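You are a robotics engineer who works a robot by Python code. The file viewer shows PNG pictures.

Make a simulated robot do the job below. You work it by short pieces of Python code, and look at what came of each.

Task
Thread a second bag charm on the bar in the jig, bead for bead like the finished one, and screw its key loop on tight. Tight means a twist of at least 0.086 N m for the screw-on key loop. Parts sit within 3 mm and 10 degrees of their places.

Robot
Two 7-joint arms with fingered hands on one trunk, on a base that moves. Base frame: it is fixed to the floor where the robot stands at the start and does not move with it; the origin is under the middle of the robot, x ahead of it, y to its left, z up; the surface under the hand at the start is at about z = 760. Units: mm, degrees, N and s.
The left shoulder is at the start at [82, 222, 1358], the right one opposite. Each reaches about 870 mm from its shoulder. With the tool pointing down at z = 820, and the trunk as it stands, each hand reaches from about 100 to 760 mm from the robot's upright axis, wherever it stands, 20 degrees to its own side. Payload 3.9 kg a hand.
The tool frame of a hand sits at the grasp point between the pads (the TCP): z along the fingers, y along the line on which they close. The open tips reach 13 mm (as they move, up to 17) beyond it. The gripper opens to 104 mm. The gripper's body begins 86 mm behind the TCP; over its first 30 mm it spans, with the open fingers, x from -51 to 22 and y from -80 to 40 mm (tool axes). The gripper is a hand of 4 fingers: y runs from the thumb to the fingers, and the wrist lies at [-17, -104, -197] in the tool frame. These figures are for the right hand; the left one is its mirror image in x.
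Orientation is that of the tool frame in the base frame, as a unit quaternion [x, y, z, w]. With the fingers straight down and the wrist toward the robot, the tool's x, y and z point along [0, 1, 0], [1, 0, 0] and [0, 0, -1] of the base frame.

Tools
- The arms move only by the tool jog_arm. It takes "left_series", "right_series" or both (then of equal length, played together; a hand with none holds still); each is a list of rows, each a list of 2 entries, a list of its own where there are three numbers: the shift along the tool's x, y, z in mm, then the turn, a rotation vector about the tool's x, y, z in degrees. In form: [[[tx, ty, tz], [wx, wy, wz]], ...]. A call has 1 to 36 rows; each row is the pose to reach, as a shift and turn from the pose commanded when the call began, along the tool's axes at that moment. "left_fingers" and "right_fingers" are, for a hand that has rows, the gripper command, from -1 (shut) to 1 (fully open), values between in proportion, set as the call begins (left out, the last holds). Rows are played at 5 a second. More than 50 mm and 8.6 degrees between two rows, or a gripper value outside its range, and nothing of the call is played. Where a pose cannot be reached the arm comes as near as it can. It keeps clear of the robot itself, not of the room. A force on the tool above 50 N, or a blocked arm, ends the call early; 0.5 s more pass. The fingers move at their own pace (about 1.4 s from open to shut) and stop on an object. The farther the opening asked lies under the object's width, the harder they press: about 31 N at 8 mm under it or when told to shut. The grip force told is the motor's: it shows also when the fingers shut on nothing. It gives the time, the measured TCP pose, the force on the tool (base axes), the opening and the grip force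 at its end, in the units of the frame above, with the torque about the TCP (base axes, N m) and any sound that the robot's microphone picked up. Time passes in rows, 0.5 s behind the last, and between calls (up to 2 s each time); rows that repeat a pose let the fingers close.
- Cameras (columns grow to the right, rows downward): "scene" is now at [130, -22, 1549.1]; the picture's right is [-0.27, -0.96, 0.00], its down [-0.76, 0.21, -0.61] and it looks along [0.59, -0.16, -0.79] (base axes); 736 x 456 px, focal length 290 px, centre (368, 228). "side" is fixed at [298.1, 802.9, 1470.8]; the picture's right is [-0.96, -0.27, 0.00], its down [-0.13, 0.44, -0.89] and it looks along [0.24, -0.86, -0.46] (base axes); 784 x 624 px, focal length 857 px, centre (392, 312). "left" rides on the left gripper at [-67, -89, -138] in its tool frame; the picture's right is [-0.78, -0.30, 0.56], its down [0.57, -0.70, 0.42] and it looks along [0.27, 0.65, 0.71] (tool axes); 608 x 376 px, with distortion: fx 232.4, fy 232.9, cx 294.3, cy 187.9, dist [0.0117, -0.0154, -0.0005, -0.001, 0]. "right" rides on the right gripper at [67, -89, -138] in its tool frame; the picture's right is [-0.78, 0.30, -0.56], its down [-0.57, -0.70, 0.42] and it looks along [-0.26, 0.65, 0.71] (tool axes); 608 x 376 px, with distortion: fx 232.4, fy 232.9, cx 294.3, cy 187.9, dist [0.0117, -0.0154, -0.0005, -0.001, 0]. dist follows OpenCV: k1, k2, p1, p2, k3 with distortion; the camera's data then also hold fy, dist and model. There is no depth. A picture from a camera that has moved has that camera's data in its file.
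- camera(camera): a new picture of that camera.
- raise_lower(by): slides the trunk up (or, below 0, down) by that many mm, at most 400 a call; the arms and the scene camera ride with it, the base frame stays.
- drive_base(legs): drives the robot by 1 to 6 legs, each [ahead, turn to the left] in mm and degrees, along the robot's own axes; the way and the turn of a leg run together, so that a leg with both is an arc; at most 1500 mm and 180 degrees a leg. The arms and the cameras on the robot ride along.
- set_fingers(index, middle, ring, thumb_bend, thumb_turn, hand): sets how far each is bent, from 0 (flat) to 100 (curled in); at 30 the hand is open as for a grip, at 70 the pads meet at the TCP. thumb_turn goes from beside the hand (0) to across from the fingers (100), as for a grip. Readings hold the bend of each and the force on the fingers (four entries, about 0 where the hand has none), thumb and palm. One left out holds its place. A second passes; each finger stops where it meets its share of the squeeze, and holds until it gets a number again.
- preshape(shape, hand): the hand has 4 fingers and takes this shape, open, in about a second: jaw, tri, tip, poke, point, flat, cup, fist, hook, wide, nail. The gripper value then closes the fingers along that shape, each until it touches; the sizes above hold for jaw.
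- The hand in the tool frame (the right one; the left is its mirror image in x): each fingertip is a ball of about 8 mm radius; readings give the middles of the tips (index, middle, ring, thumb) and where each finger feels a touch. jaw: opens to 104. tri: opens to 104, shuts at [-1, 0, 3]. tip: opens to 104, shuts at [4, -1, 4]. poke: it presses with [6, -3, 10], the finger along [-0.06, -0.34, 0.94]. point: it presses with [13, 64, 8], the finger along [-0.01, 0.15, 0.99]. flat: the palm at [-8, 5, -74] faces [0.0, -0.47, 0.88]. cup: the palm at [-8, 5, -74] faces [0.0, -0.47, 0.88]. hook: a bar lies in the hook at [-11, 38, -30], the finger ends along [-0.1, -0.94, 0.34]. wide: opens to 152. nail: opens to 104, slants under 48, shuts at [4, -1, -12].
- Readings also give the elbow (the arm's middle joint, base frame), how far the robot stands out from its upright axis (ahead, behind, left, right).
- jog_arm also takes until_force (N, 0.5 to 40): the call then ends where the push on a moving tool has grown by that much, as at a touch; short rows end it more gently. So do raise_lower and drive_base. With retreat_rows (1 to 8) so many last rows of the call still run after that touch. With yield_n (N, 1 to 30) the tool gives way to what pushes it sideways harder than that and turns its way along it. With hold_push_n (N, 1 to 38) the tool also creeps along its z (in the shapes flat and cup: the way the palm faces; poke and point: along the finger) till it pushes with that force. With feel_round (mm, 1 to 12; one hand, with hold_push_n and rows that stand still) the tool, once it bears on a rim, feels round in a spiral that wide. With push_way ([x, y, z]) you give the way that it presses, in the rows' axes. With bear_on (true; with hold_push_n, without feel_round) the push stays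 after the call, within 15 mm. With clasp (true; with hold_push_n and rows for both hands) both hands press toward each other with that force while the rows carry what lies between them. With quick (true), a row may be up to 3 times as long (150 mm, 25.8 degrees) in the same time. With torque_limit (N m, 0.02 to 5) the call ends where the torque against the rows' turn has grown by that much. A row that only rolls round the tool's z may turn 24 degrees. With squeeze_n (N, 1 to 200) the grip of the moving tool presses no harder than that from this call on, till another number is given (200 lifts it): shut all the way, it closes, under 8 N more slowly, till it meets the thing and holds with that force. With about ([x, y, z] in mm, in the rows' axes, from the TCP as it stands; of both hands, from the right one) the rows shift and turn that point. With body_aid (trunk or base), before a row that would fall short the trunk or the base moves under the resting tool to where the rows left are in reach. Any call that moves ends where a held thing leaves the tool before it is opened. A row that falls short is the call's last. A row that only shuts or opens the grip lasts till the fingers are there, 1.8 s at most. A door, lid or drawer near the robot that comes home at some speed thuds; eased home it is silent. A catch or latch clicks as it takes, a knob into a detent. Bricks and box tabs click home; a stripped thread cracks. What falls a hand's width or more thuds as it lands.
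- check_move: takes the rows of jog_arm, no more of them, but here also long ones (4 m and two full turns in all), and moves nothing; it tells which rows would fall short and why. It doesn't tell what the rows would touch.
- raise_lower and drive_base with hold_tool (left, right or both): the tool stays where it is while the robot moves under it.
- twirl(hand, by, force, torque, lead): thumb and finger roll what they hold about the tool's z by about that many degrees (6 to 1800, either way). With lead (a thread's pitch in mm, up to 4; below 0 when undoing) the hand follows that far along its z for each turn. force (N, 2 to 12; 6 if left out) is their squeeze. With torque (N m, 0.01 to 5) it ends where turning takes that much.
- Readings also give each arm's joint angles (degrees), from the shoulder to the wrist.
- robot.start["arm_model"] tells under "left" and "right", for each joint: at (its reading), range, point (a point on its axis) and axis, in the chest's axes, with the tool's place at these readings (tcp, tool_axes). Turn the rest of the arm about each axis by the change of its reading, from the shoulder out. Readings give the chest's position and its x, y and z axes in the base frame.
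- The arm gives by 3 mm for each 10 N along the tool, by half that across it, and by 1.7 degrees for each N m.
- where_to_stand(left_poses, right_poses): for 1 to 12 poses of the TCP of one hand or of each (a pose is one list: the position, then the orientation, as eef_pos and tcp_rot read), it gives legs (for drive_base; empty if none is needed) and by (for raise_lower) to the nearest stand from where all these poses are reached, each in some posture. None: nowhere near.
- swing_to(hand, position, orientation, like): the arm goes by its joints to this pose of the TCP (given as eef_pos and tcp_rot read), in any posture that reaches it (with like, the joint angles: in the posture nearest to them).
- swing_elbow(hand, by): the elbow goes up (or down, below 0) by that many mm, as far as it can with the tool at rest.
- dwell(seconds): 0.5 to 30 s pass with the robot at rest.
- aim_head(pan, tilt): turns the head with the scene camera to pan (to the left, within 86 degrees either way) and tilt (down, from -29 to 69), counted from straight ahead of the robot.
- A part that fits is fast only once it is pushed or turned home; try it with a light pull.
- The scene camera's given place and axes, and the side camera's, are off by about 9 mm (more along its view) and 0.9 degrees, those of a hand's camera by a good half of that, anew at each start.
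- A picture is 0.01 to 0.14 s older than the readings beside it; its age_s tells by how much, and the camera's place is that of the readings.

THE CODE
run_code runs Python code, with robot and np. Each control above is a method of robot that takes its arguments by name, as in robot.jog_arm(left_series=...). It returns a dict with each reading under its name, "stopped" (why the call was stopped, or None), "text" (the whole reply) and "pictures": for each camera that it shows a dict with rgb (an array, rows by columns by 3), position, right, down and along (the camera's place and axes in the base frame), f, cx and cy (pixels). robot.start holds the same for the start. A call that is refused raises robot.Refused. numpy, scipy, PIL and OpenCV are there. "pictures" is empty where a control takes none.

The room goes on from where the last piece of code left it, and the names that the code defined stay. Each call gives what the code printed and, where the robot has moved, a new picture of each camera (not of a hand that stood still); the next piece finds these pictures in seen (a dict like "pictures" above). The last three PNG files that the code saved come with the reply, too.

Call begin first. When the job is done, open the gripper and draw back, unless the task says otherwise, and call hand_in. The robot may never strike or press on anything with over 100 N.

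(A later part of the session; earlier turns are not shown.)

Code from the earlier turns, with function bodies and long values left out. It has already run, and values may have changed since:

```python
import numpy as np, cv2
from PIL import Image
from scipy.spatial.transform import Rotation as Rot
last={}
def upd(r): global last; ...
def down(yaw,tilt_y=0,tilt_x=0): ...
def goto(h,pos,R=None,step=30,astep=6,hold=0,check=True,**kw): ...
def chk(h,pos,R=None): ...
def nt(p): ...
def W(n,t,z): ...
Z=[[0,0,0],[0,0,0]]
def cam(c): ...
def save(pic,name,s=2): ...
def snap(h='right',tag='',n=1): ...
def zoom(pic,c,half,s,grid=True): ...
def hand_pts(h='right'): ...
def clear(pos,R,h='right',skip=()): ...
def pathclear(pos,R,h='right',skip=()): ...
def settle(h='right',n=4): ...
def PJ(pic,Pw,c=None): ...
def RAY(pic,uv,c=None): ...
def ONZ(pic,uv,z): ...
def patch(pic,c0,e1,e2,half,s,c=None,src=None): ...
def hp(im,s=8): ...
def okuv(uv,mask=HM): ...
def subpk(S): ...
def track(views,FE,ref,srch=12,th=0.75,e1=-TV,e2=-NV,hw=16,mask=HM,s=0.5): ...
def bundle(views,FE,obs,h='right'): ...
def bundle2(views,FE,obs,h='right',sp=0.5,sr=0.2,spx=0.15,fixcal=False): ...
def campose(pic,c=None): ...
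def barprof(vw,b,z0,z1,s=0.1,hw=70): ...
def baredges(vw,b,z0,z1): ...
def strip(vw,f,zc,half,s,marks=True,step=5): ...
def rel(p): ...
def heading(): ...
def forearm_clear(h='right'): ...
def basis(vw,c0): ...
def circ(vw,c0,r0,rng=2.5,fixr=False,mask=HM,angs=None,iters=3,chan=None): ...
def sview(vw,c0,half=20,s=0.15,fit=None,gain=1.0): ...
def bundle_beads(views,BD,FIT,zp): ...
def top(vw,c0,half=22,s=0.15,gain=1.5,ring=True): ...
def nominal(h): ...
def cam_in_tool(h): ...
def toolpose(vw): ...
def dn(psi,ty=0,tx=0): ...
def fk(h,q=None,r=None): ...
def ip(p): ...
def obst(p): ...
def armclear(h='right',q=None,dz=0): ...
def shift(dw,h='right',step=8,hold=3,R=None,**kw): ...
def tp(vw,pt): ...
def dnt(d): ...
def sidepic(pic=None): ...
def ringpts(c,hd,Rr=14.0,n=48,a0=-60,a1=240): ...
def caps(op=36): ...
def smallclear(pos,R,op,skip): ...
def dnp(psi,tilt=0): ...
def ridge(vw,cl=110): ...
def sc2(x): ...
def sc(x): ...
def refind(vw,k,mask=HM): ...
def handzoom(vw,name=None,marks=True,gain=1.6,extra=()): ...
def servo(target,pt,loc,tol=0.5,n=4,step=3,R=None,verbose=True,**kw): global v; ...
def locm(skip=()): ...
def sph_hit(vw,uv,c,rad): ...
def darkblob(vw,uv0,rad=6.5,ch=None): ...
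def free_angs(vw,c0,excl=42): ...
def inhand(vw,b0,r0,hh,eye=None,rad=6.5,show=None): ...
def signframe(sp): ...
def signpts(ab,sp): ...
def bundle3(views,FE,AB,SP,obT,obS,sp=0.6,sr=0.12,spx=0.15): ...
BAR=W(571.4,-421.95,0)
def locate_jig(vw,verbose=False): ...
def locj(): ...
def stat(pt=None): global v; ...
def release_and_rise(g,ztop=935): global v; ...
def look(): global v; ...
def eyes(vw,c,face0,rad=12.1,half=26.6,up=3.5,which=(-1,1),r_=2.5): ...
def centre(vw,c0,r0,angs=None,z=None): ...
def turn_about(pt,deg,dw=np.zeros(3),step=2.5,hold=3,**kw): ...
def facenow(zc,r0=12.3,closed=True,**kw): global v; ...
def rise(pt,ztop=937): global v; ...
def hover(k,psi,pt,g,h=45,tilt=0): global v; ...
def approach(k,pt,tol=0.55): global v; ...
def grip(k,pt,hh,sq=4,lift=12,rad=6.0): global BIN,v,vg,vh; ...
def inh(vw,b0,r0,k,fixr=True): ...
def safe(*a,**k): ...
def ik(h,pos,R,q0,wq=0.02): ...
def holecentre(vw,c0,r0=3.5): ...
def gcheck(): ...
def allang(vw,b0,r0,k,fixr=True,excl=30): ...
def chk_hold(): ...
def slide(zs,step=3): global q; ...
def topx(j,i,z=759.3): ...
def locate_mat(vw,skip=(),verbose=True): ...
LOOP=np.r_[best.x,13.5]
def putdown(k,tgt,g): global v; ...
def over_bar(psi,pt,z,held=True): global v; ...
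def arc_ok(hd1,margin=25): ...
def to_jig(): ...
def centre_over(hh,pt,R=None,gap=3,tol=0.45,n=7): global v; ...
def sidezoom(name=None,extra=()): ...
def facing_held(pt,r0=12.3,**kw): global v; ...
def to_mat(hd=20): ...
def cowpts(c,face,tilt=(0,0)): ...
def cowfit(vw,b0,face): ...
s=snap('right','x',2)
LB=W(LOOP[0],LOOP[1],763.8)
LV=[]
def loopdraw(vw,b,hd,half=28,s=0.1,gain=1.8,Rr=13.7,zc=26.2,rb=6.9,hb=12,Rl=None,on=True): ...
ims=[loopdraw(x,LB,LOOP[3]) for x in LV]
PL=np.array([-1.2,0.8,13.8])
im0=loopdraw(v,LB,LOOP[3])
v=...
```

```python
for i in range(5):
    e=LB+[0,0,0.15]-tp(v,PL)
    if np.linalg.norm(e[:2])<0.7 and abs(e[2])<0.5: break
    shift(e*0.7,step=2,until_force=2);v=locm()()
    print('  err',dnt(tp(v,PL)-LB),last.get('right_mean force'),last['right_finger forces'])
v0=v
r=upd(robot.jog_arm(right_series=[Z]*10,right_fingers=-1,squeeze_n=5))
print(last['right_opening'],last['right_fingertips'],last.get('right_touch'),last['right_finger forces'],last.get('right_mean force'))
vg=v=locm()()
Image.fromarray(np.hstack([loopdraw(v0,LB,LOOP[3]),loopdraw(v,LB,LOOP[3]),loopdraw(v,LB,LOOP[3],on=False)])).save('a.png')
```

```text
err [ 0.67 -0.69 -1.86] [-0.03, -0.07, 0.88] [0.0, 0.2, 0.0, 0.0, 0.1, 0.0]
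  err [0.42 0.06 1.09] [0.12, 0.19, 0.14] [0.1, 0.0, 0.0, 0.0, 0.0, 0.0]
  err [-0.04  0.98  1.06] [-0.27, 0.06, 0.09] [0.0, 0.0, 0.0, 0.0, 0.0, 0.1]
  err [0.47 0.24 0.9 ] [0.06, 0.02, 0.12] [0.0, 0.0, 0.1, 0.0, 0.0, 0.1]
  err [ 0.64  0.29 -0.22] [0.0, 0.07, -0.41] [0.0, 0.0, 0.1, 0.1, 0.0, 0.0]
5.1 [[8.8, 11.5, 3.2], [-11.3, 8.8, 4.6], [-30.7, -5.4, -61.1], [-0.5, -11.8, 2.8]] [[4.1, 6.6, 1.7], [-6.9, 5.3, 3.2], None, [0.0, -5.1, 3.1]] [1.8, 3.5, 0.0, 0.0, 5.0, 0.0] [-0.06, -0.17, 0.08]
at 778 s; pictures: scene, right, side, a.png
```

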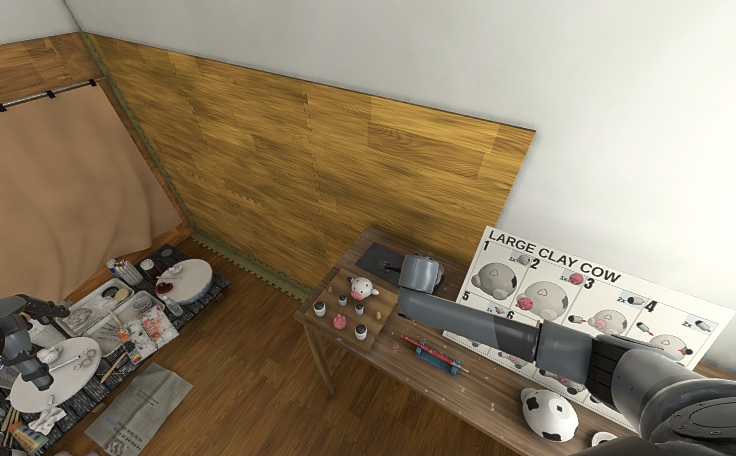

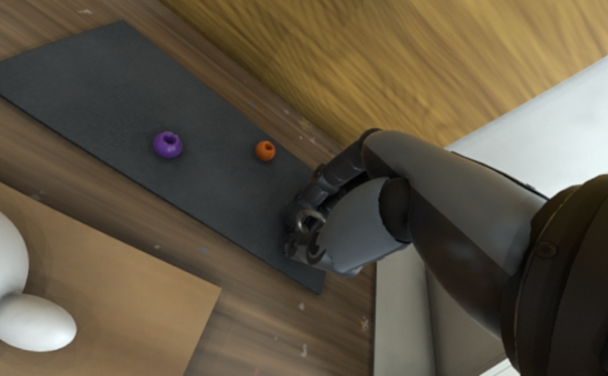

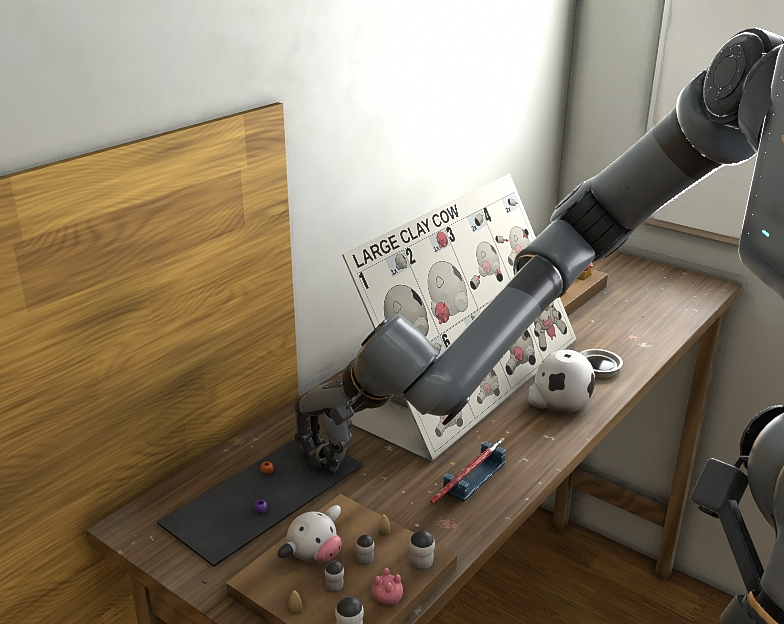

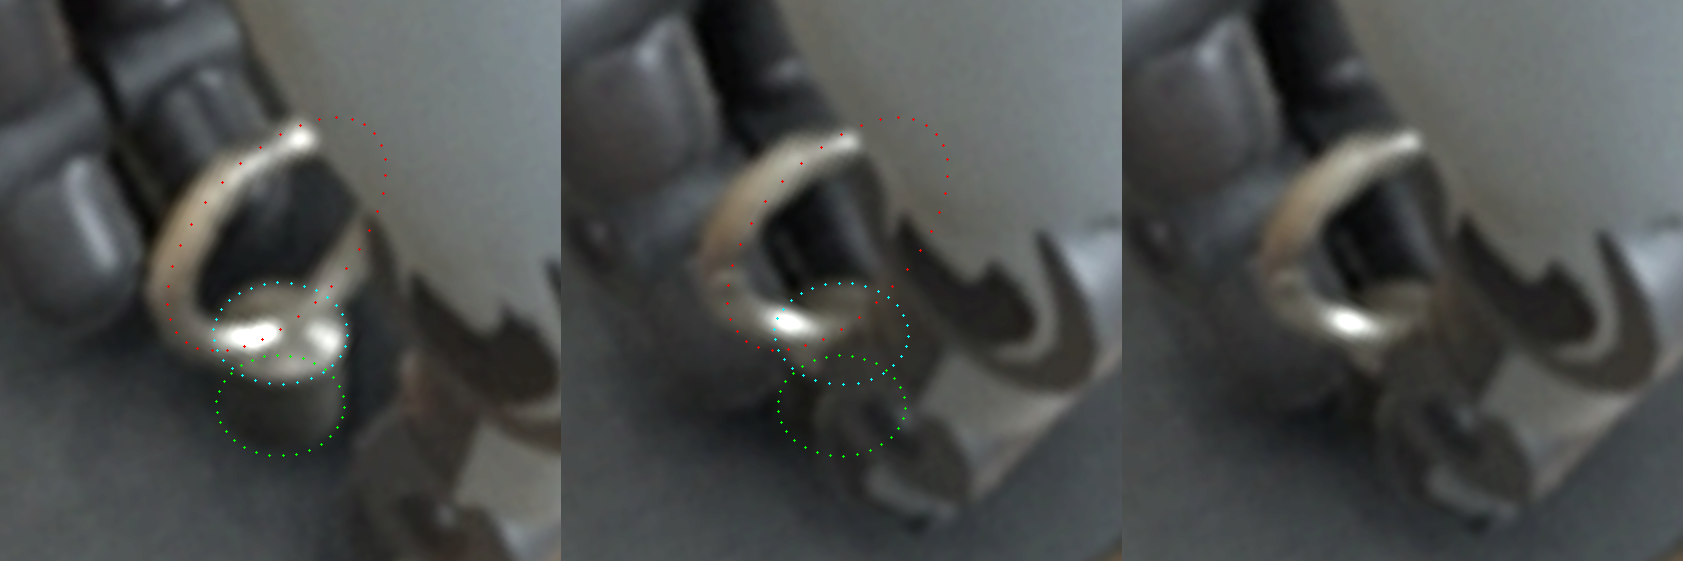

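```python
shift(np.array([0,0,10.]),step=2);chk_hold()
vh=v=locm()()
print(last['right_opening'],last['right_fingertips'],last.get('right_touch'),last['right_finger forces'],last.get('right_mean force'))
PL=np.array([-1.0,1.6,13.6])
shift(np.array([0,0,30.]),step=4);chk_hold()
v=locate_mat(snap('right','loop',6))
print(last['right_opening'],last['right_fingertips'],last.get('right_touch'),last['right_finger forces'],last.get('right_mean force'))
Image.fromarray(np.hstack([loopdraw(vh,tp(vh,PL),75),loopdraw(v,tp(v,PL),75),loopdraw(v,tp(v,PL),75,on=False)])).save('a.png')
s=sidepic();s['rgb']=np.mean([s['rgb']]+[cam('side')['rgb'] for _ in range(3)],0).astype(np.uint8)
b=tp(v,PL);Image.fromarray(np.clip(strip(s,np.array([b[0],b[1],0]),b[2]+20,(350,350),0.12)*1.5,0,255).astype(np.uint8)).save('b.png')
```

```text
5.1 [[8.8, 11.5, 3.2], [-11.3, 8.8, 4.6], [-30.7, -5.4, -61.1], [1.1, -11.0, 2.5]] [[3.1, 6.0, 2.2], [-6.4, 5.0, 2.6], None, [-0.8, -4.2, 3.0]] [1.8, 3.5, 0.0, 0.1, 4.4, 0.1] [-0.11, -0.17, -0.15]
locate 15 2 [ 0.59  0.13 -1.26  0.07 -0.09  0.11] med 0.4639453578802725
5.1 [[8.8, 11.5, 3.2], [-11.3, 8.8, 4.6], [-30.7, -5.4, -61.1], [1.1, -11.0, 2.5]] [[2.9, 5.8, 1.8], [-6.7, 4.7, 3.2], None, [-1.1, -4.8, 2.6]] [1.8, 3.4, 0.0, 0.0, 4.4, 0.0] [0.1, -0.29, -0.02]
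at 782 s; pictures: scene, right, side, a.png, b.png
```

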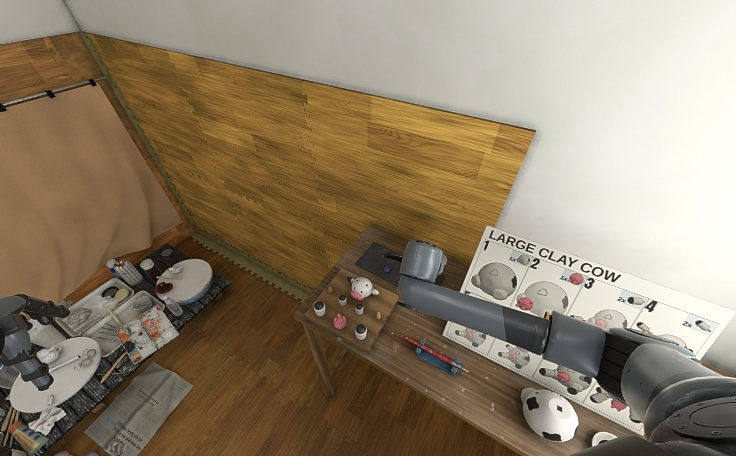

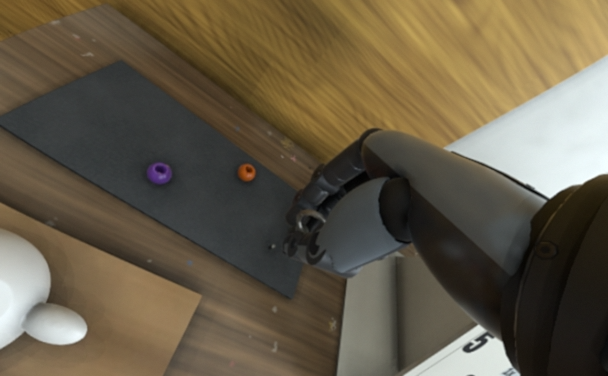

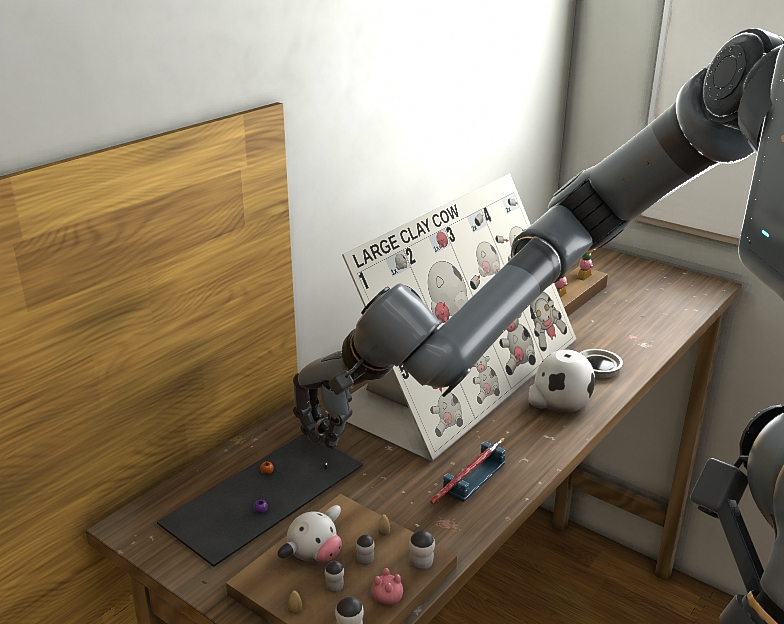

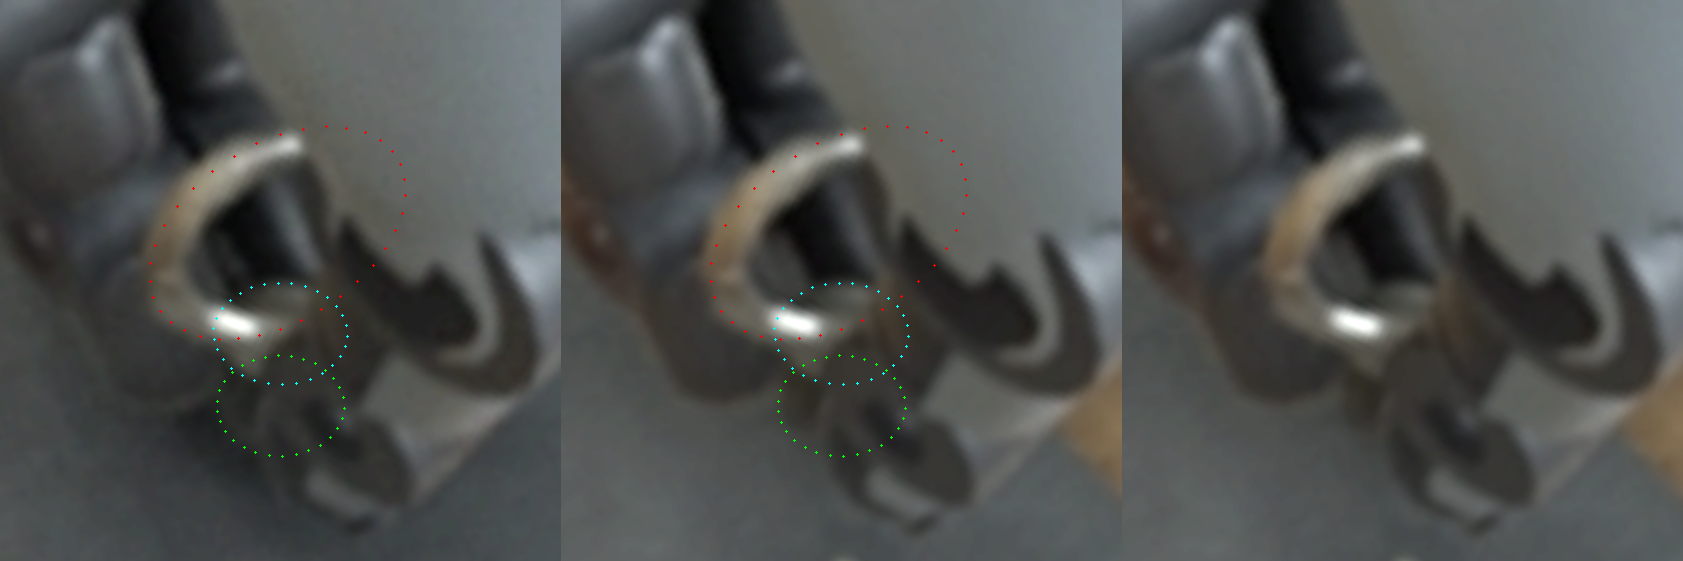

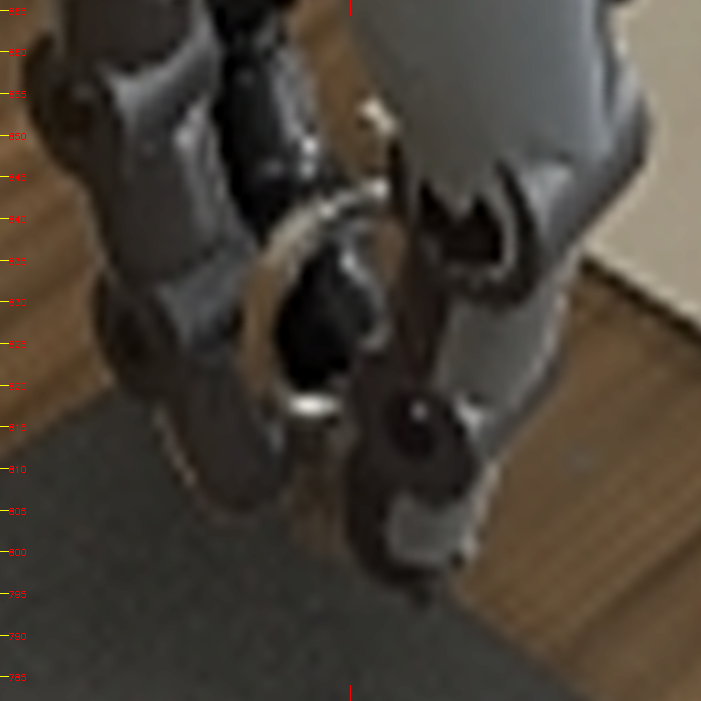

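```python
Image.fromarray(np.hstack([sview(v,LB+[0,0,2],15,0.05,None,2.2),np.clip(strip(s,np.array([LB[0],LB[1],0]),767,(300,300),0.06)[:601,:601]*2.0,0,255).astype(np.uint8)])).save('a.png')
print(PJ(v,LB),PJ(v,LB+[0,0,5]))
im,_=zoom(v,(285,240),(35,30),12);Image.fromarray(np.clip(im*2.0,0,255).astype(np.uint8)).save('b.png')
```

```text
[269.28 247.41] [271.87 246.08]
at 782 s; pictures: a.png, b.png
```

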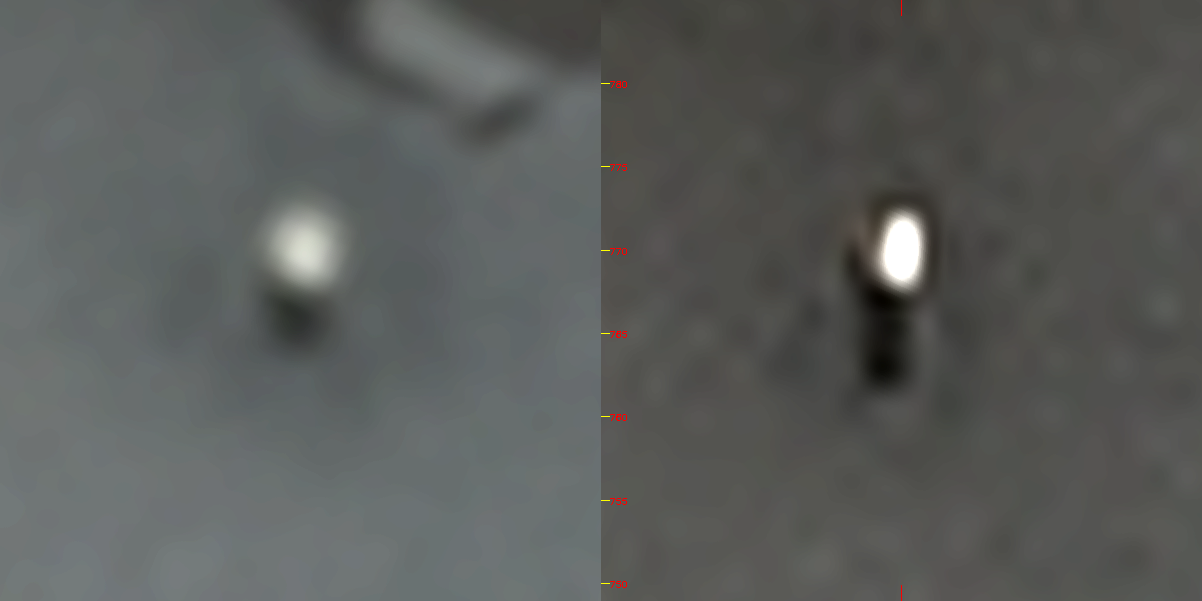

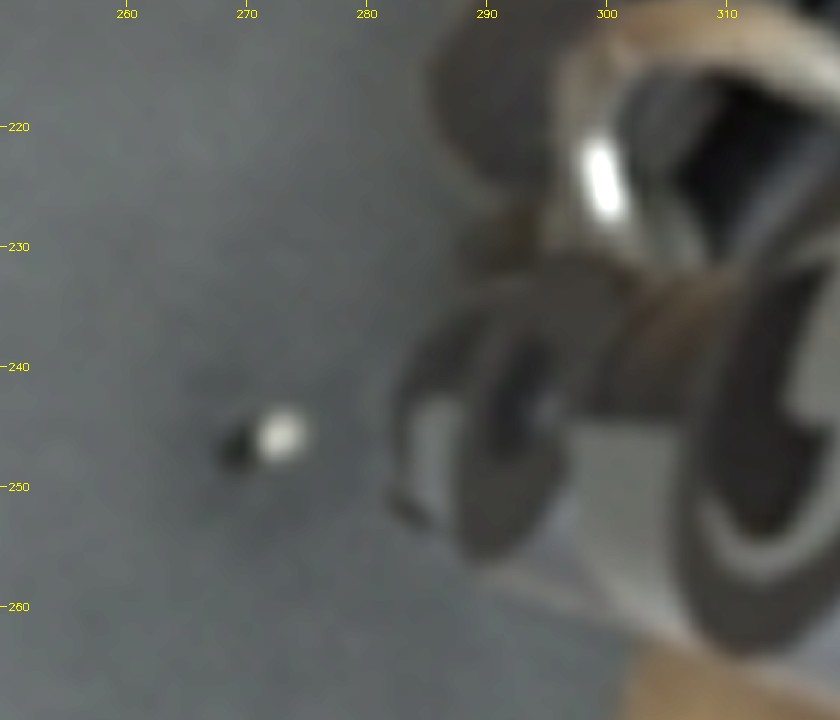

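```python
LG=dict(Rr=13.5,zc=26.0,rw=2.0,rb=6.9,hb=12.0)
def ringedges(vw,b,hd,Rl,A,G=LG):
    o,_=campose(vw);u=W(np.cos(np.radians(hd)),np.sin(np.radians(hd)),0);a=np.radians(A)
    P=b+Rl.apply(np.array([0,0,G['zc']])+G['Rr']*(np.cos(a)[:,None]*u+np.sin(a)[:,None]*np.array([0,0,1.])))
    T=Rl.apply(-np.sin(a)[:,None]*u+np.cos(a)[:,None]*np.array([0,0,1.]))
    d=P-o;d/=np.linalg.norm(d,axis=1)[:,None];N=np.cross(T,d);N/=np.linalg.norm(N,axis=1)[:,None]
    return P,N
def loopdraw2(vw,b,hd,Rl=None,half=22,s=0.06,gain=1.8,G=LG,on=True):
    Rl=Rot.identity() if Rl is None else Rl
    c0=b+[0,0,20];im=sview(vw,c0,half,s,None,gain);o,d,D,e1,e2=basis(vw,c0);hw=int(half/s)
    def ip(p):
        q=o+(p-o)*D/((p-o)@d)-c0;return (int(round(hw+q@e1/s)),int(round(hw+q@e2/s)))
    if on:
        P,N=ringedges(vw,b,hd,Rl,np.arange(0,360,8.),G)
        for sg in (-1,1):
            for p in P+sg*G['rw']*N: cv2.circle(im,ip(p),1,(255,0,0),-1)
        for z_ in (0,G['hb']):
            for a in np.radians(np.arange(0,360,12)): cv2.circle(im,ip(b+Rl.apply([G['rb']*np.cos(a),G['rb']*np.sin(a),z_])),1,(0,255,255) if z_ else (0,255,0),-1)
    return im
def gradmag(vw):
    g=np.sqrt(vw['rgb'].astype(np.float32));g=cv2.GaussianBlur(g,(0,0),0.6)
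    return cv2.Sobel(g,cv2.CV_32F,1,0,ksize=3)/8,cv2.Sobel(g,cv2.CV_32F,0,1,ksize=3)/8
def ringscore(vw,gx,gy,b,hd,Rl,A,G=LG):
    P,N=ringedges(vw,b,hd,Rl,A,G);sc=0
    for sg in (-1,1):
        uv=PJ(vw,P+sg*G['rw']*N);n=PJ(vw,P+sg*(G['rw']+.3)*N)-uv;n/=np.linalg.norm(n,axis=1)[:,None]
        m=uv.astype(np.float32)[None]
        X=cv2.remap(gx,m[...,0],m[...,1],cv2.INTER_CUBIC)[0];Y=cv2.remap(gy,m[...,0],m[...,1],cv2.INTER_CUBIC)[0]
        sc+=np.sqrt(np.linalg.norm(X*n[:,:1]+Y*n[:,1:],axis=1)+0.05).mean()
    return sc
from scipy.optimize import minimize
GV=[(x,)+gradmag(x) for x in LV[:3]];A_=np.arange(-50,231,4.)
def f_(x):
    G=dict(LG,Rr=x[3],zc=x[4],rw=x[5])
    return -sum(ringscore(a,gx,gy,LB+W(x[0],x[1],0),x[2]*5,Rot.identity(),A_,G) for a,gx,gy in GV)
s_=minimize(f_,[0,0,87/5,13.5,26,2.0],method='Powell',options=dict(xtol=1e-2,ftol=1e-5));print(s_.x,s_.x[2]*5,s_.fun)
G1=dict(LG,Rr=s_.x[3],zc=s_.x[4],rw=s_.x[5]);LB1=LB+W(s_.x[0],s_.x[1],0);HD0=s_.x[2]*5
Image.fromarray(np.hstack([loopdraw2(LV[1],LB1,HD0,G=G1),loopdraw2(v0,LB1,HD0,G=G1)])).save('a.png')
```

```text
[-0.1  -0.62 17.47 12.44 26.47  1.84] 87.36996648043538 -7.599605450993273
at 782 s; pictures: a.png
```

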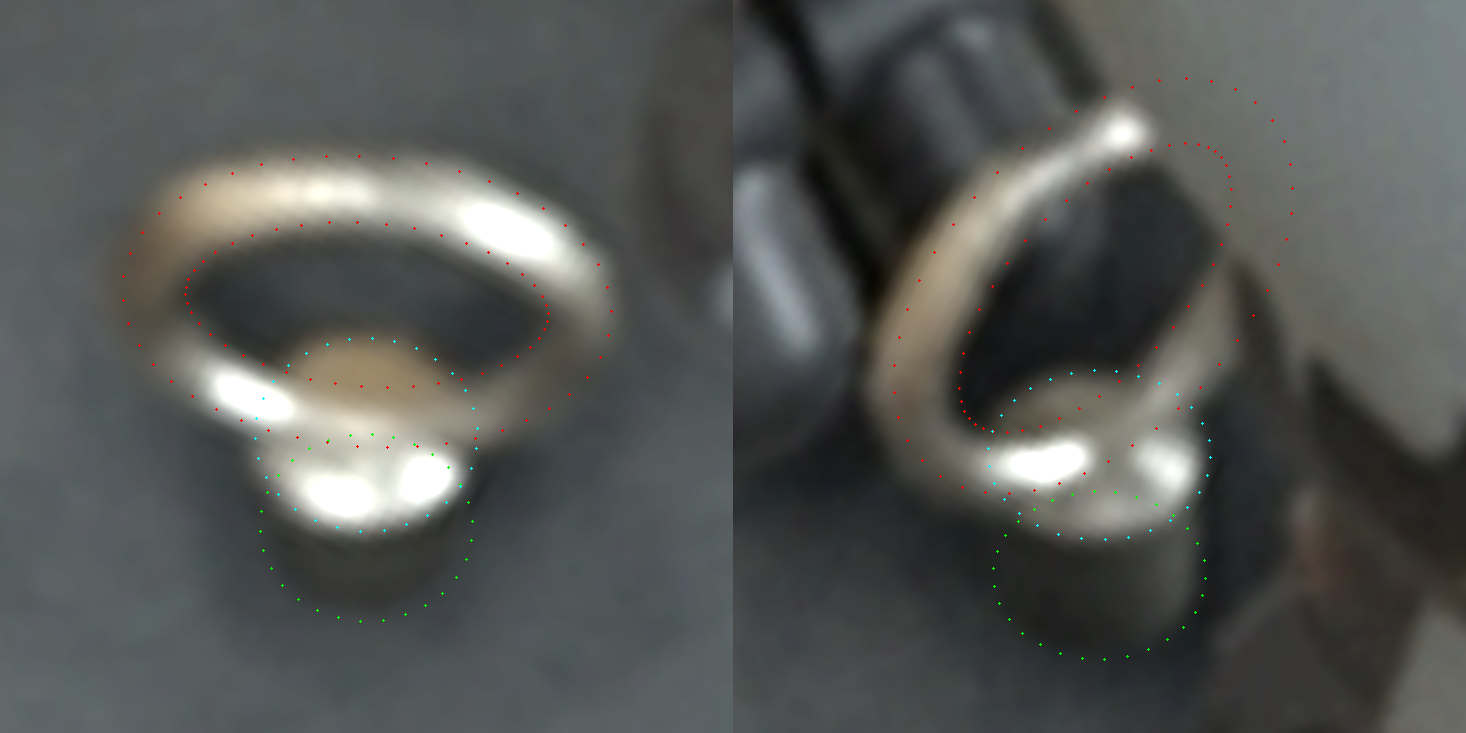

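```python
LG.update(Rr=13.3,zc=25.4,rw=2.0,rb=6.7)
PL=np.array([-1.2,1.7,13.6])
ims=[loopdraw2(LV[1],LB,87),loopdraw2(v0,LB,87),loopdraw2(v,tp(v,PL),72),loopdraw2(v,tp(v,PL),72,on=False)]
Image.fromarray(np.vstack([np.hstack(ims[:2]),np.hstack(ims[2:])])).save('a.png')
p,R=toolpose(v0);print(R.inv().apply(LB-p));p,R=toolpose(vg);print(R.inv().apply(LB-p))
```

```text
[-1.53  0.17 13.58]
[-0.91  1.09 13.49]
at 782 s; pictures: a.png
```

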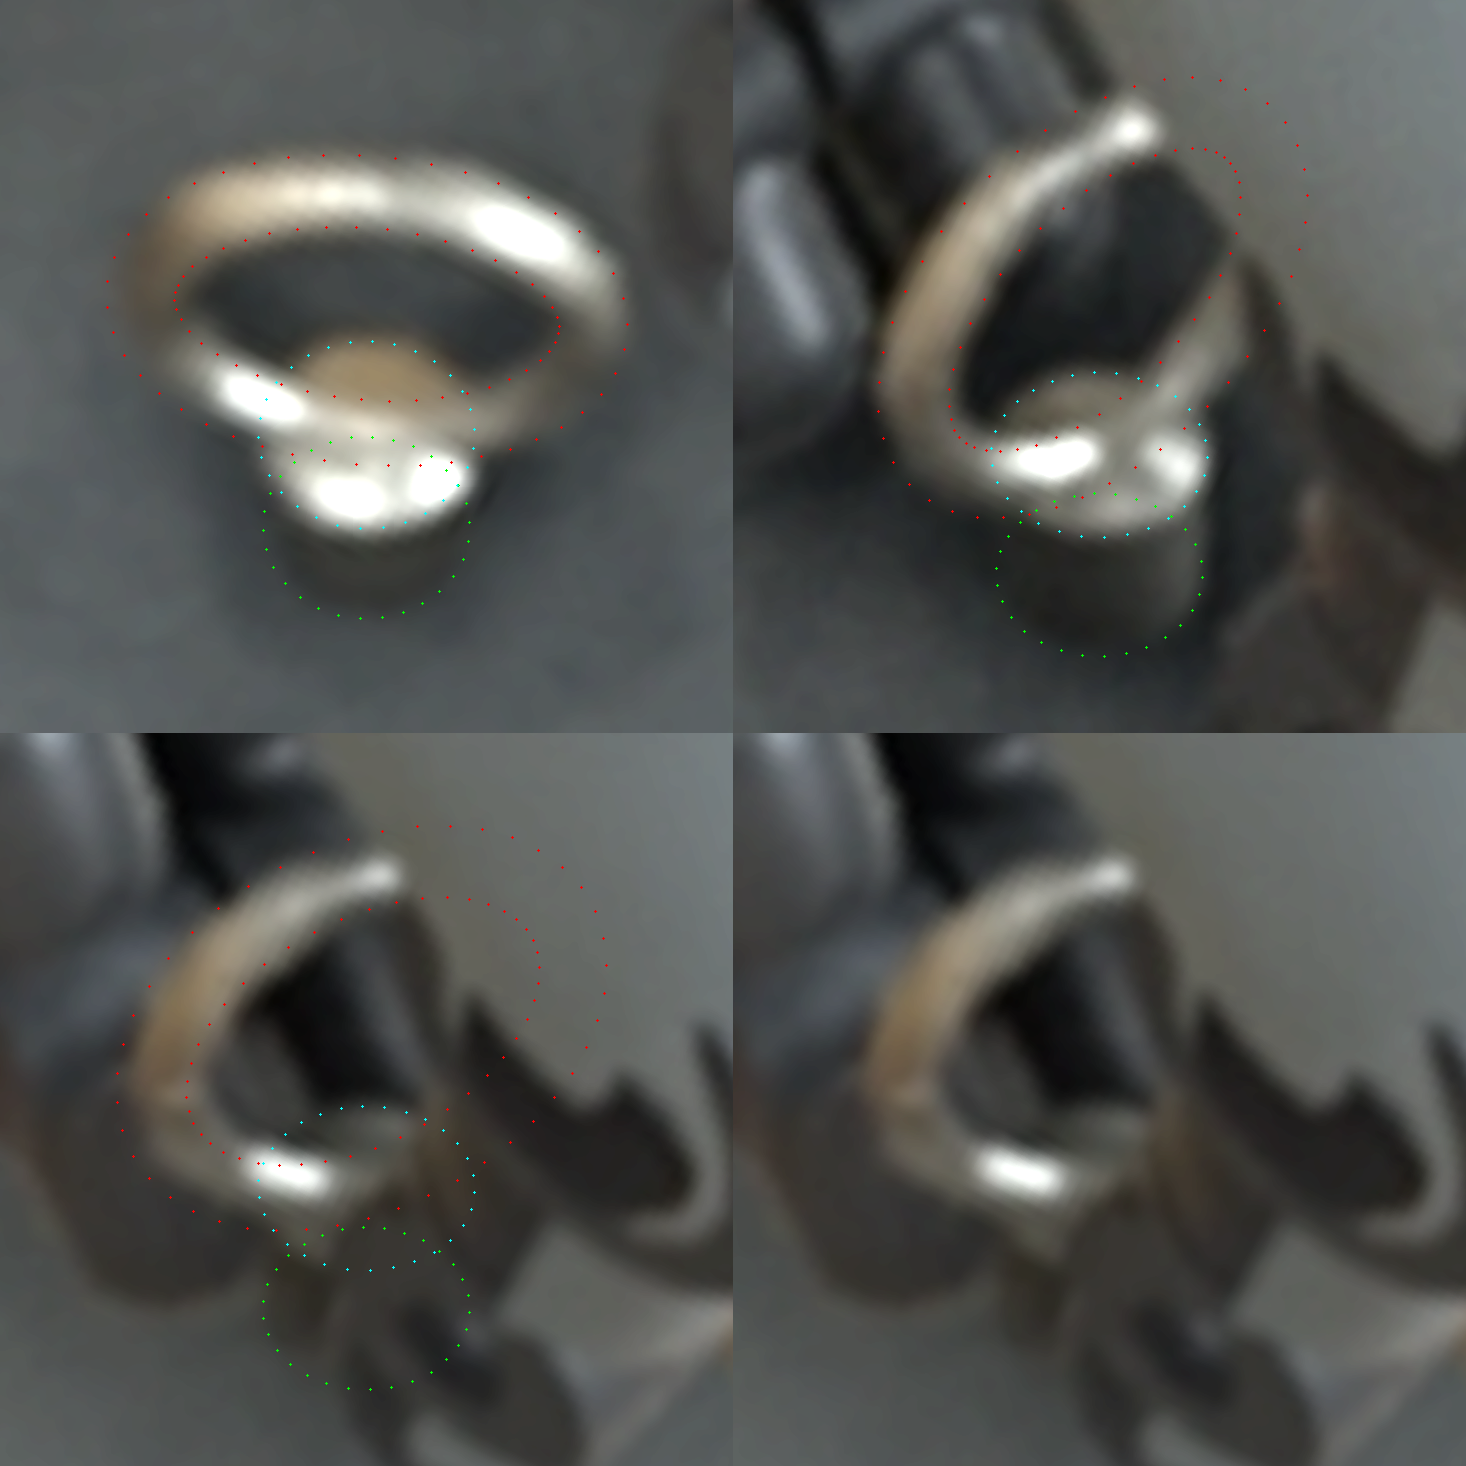

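```python
def chk_hold():
    ff=last['right_finger forces'];assert ff[0]+ff[1]>2 and ff[4]>2 and not last['stopped'],(ff,last['stopped'])
PL=np.array([-1.2,1.6,13.5]);vloop=v
to_jig()
print(last['right_opening'],last['right_fingertips'],last.get('right_touch'),last['right_finger forces'])
s=snap('right','x',4)
def hdof(vw):
    y=dnt(toolpose(vw)[1].apply([0,1,0]));return np.degrees(np.arctan2(y[1],y[0]))
Image.fromarray(np.hstack([loopdraw2(vloop,tp(vloop,PL),hdof(vloop)+75),loopdraw2(s,tp(s,PL),hdof(s)+75)])).save('a.png')
```

```text
!! goto right err [-0.05  3.06  0.6 ] 0.17 None
travel {'sign': 179, 'cow': 185, 'back': 240, 'board': 253} [15.6, 60.2, -44.6, 134.0, 15.1, -84.1, 78.7] [ 431.84 -215.95 1118.2 ]
arc clear 34
[0.6, -1.5, -27.3] [ 461.2  -242.17  951.2 ] {'rwall': 171, 'cow': 229, 'sign': 256, 'table': 280} [1.6, 3.4, 0.0, 0.0, 4.1, 0.0]
6.8 [[8.4, 9.5, 3.2], [-11.1, 9.2, 3.0], [-30.7, -5.4, -61.1], [-0.2, -11.4, 2.6]] [[3.1, 5.7, 2.4], [-7.4, 4.9, 2.6], None, [-0.8, -3.6, 2.1]] [1.6, 3.4, 0.0, 0.0, 4.1, 0.0]
at 790 s; pictures: scene, right, left, side, a.png
```

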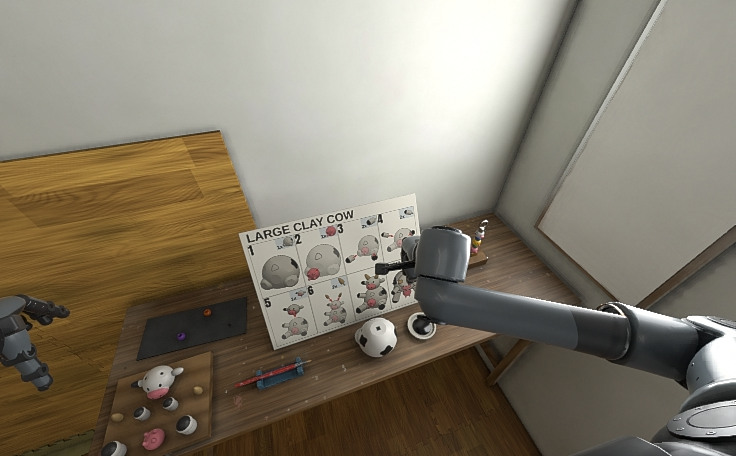

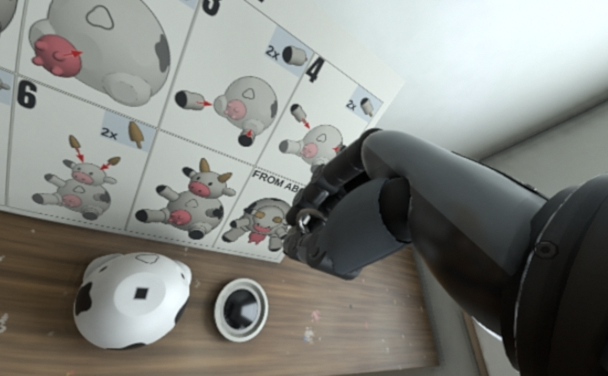

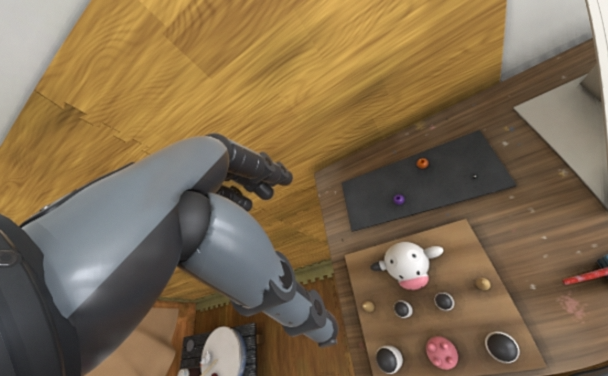

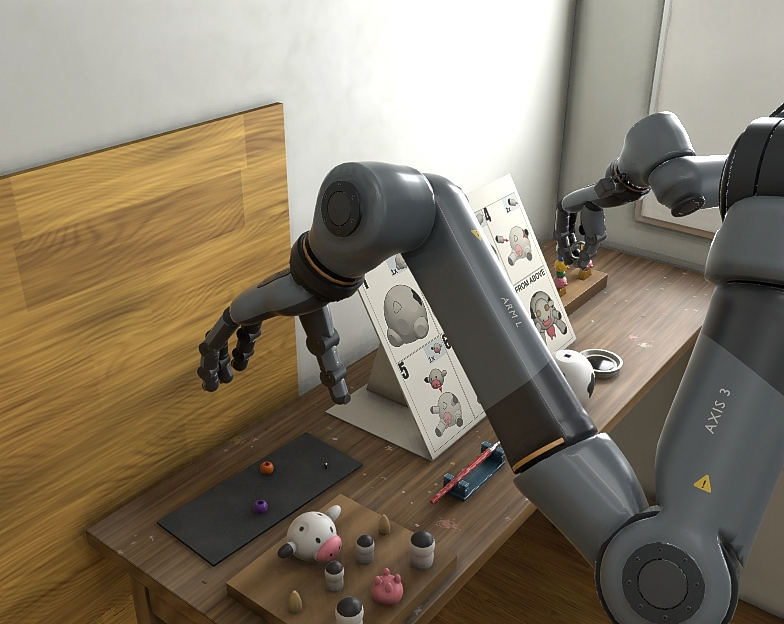

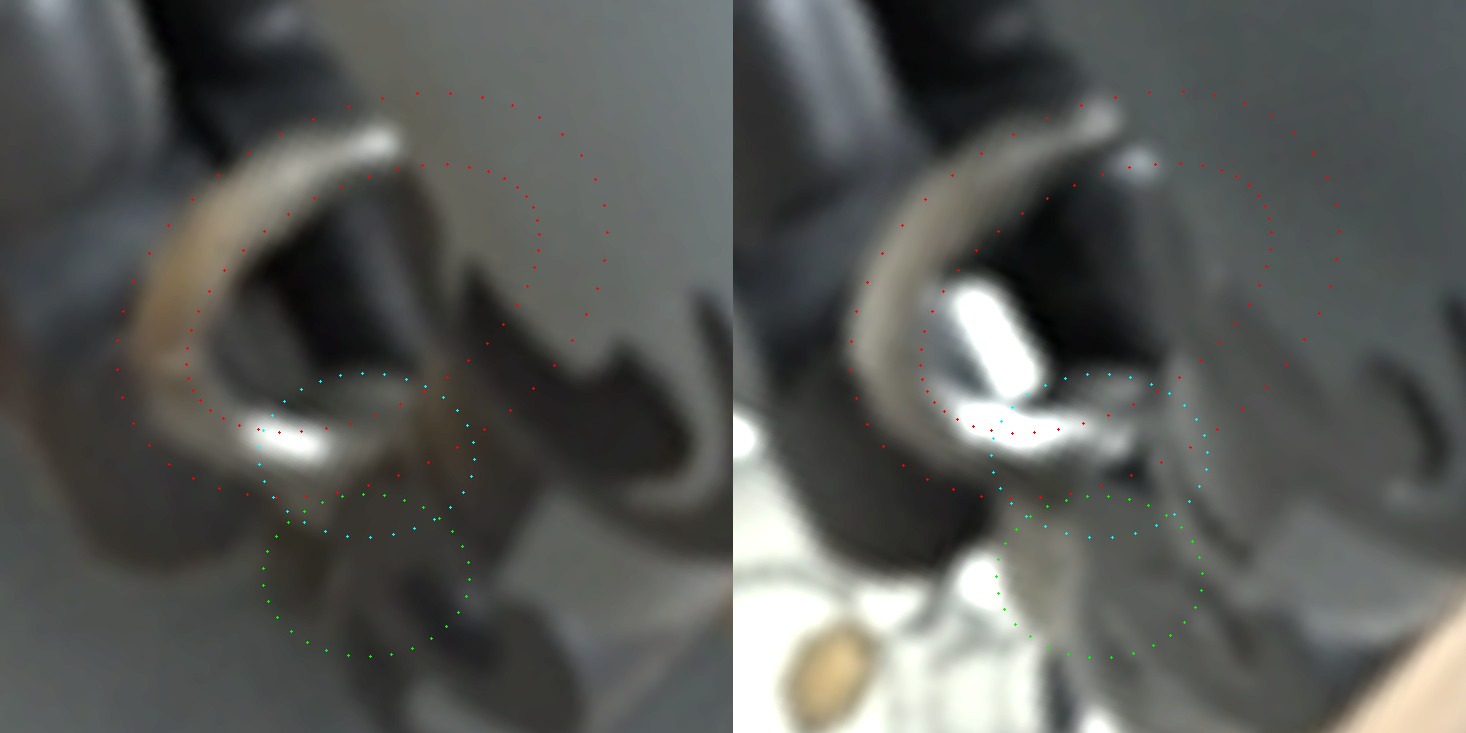

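```python
q=over_bar(0,PL,925)
print(dnt(q-BAR))
for psi in (-25,-45,-10,25,60):
    R=dn(psi);pos=BAR+[0,0,925]-R.apply(PL)
    safe(pos,R,step=7,astep=3,hold=3,margin=8);chk_hold();v=locj()
    print(psi,dnt(tp(v,PL)-BAR),armclear(dz=-30),last['right_joint angles'],last['right_finger forces'],last['right_wrist_torque'])
print(last['text'])
Image.fromarray(np.hstack([loopdraw2(v,tp(v,PL),hdof(v)+75,gain=1.2),loopdraw2(v,tp(v,PL),hdof(v)+75,on=False,gain=1.2)])).save('a.png')
```

```text
{'rwall': 149, 'sign': 186, 'fin': 190, 'bar': 211} [22.1, 72.0, -36.5, 102.8, 51.9, -47.1, 33.5]
[  2.44  -0.35 923.14]
-25 [ -0.59  -0.34 924.85] {'rwall': 158, 'sign': 160, 'bar': 187, 'fin': 189} [21.3, 65.5, -35.4, 104.9, 32.6, -63.7, 63.4] [2.3, 3.4, 0.0, 0.1, 4.4, 0.0] [0.03, -0.02, 0.01]
-45 [ -0.77  -0.14 923.39] {'sign': 137, 'rwall': 173, 'bar': 186, 'cow': 194} [24.7, 59.6, -37.3, 102.7, 25.5, -78.5, 80.9] [2.3, 3.6, 0.0, 0.1, 4.4, 0.1] [0.01, -0.02, -0.01]
-10 [ -0.8    0.   925.43] {'rwall': 150, 'sign': 170, 'fin': 176, 'bar': 187} [20.9, 70.4, -35.9, 104.8, 42.3, -52.8, 47.8] [2.4, 3.5, 0.0, 0.0, 4.4, 0.0] [0.0, 0.01, 0.01]
25 [  2.36   0.1  924.93] {'fin': 138, 'rwall': 142, 'sign': 176, 'bar': 191} [27.9, 74.2, -37.8, 96.3, 82.1, -44.1, -9.2] [2.2, 3.5, 0.0, 0.1, 4.2, 0.1] [0.0, -0.02, -0.02]
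60 [  0.35   0.7  922.94] {'rwall': 104, 'fin': 110, 'back': 168, 'sign': 169} [36.5, 64.3, -33.5, 76.3, 103.8, -68.0, -60.6] [2.4, 4.0, 0.0, 0.1, 4.8, 0.1] [0.01, -0.02, 0.01]
clock: 811.8
left_eef_pos: [576.9, 161.0, 1032.8]
left_tcp_rot: [0.76, 0.65, -0.001, -0.001]
left_force: [-0.3, 0.0, 0.7]
left_mean force: [-0.1, 0.06, 0.17]
left_wrist_torque: [-0.02, 0.0, 0.0]
left_opening: 103.3
left_gripper_force: 0.0
left_shape: jaw
left_bend: [30.0, 30.0, 30.0, 30.0, 98.0]
left_finger forces: [0.0, 0.0, 0.0, 0.1, 0.0, 0.1]
left_fingertips: [[-11.6, 58.8, 3.1], [11.0, 59.3, 3.7], [34.7, 59.4, 0.0], [0.4, -60.0, 0.5]]
left_joint angles: [-8.6, 31.7, 15.2, 136.6, 24.2, -95.1, 25.5]
left_elbow: [222.1, 316.1, 1024.3]
right_eef_pos: [369.7, -605.7, 937.2]
right_tcp_rot: [0.44, 0.898, 0.002, 0.001]
right_force: [0.1, 0.0, -0.2]
right_mean force: [-0.07, -0.24, -0.63]
right_wrist_torque: [0.01, -0.02, 0.01]
right_opening: 3.8
right_gripper_force: 5.8
right_shape: tri
right_bend: [68.0, 69.0, 100.0, 69.0, 100.0]
right_finger forces: [2.4, 4.0, 0.0, 0.1, 4.8, 0.1]
right_fingertips: [[7.8, 10.0, 4.2], [-11.0, 8.9, 4.8], [-30.7, -5.4, -61.1], [-0.4, -9.8, 3.2]]
right_touch: [[3.9, 5.8, 4.0], [-6.9, 5.7, 3.2], -, [-0.2, -3.7, 2.5]]
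right_joint angles: [36.5, 64.3, -33.5, 76.3, 103.8, -68.0, -60.6]
right_elbow: [-10.2, -509.8, 1180.4]
right joints allow a turn about the tool's z of: [220.0, -50.0]
trunk travel left (down, up): [-719.0, 221.0]
robot x, y, heading: [0.6, -1.4, -27.3]
stands out: [662.0, 240.0, 472.0, 532.0]
chest position: [-1.2, 0.6, 1265.1]
chest axes: [[0.8896, -0.4567, -0.0001], [0.4567, 0.8896, 0.0001], [0.0001, -0.0001, 1.0]]
head pan, tilt: [-14.9, 44.9]
at 812 s; pictures: scene, right, side, a.png
```

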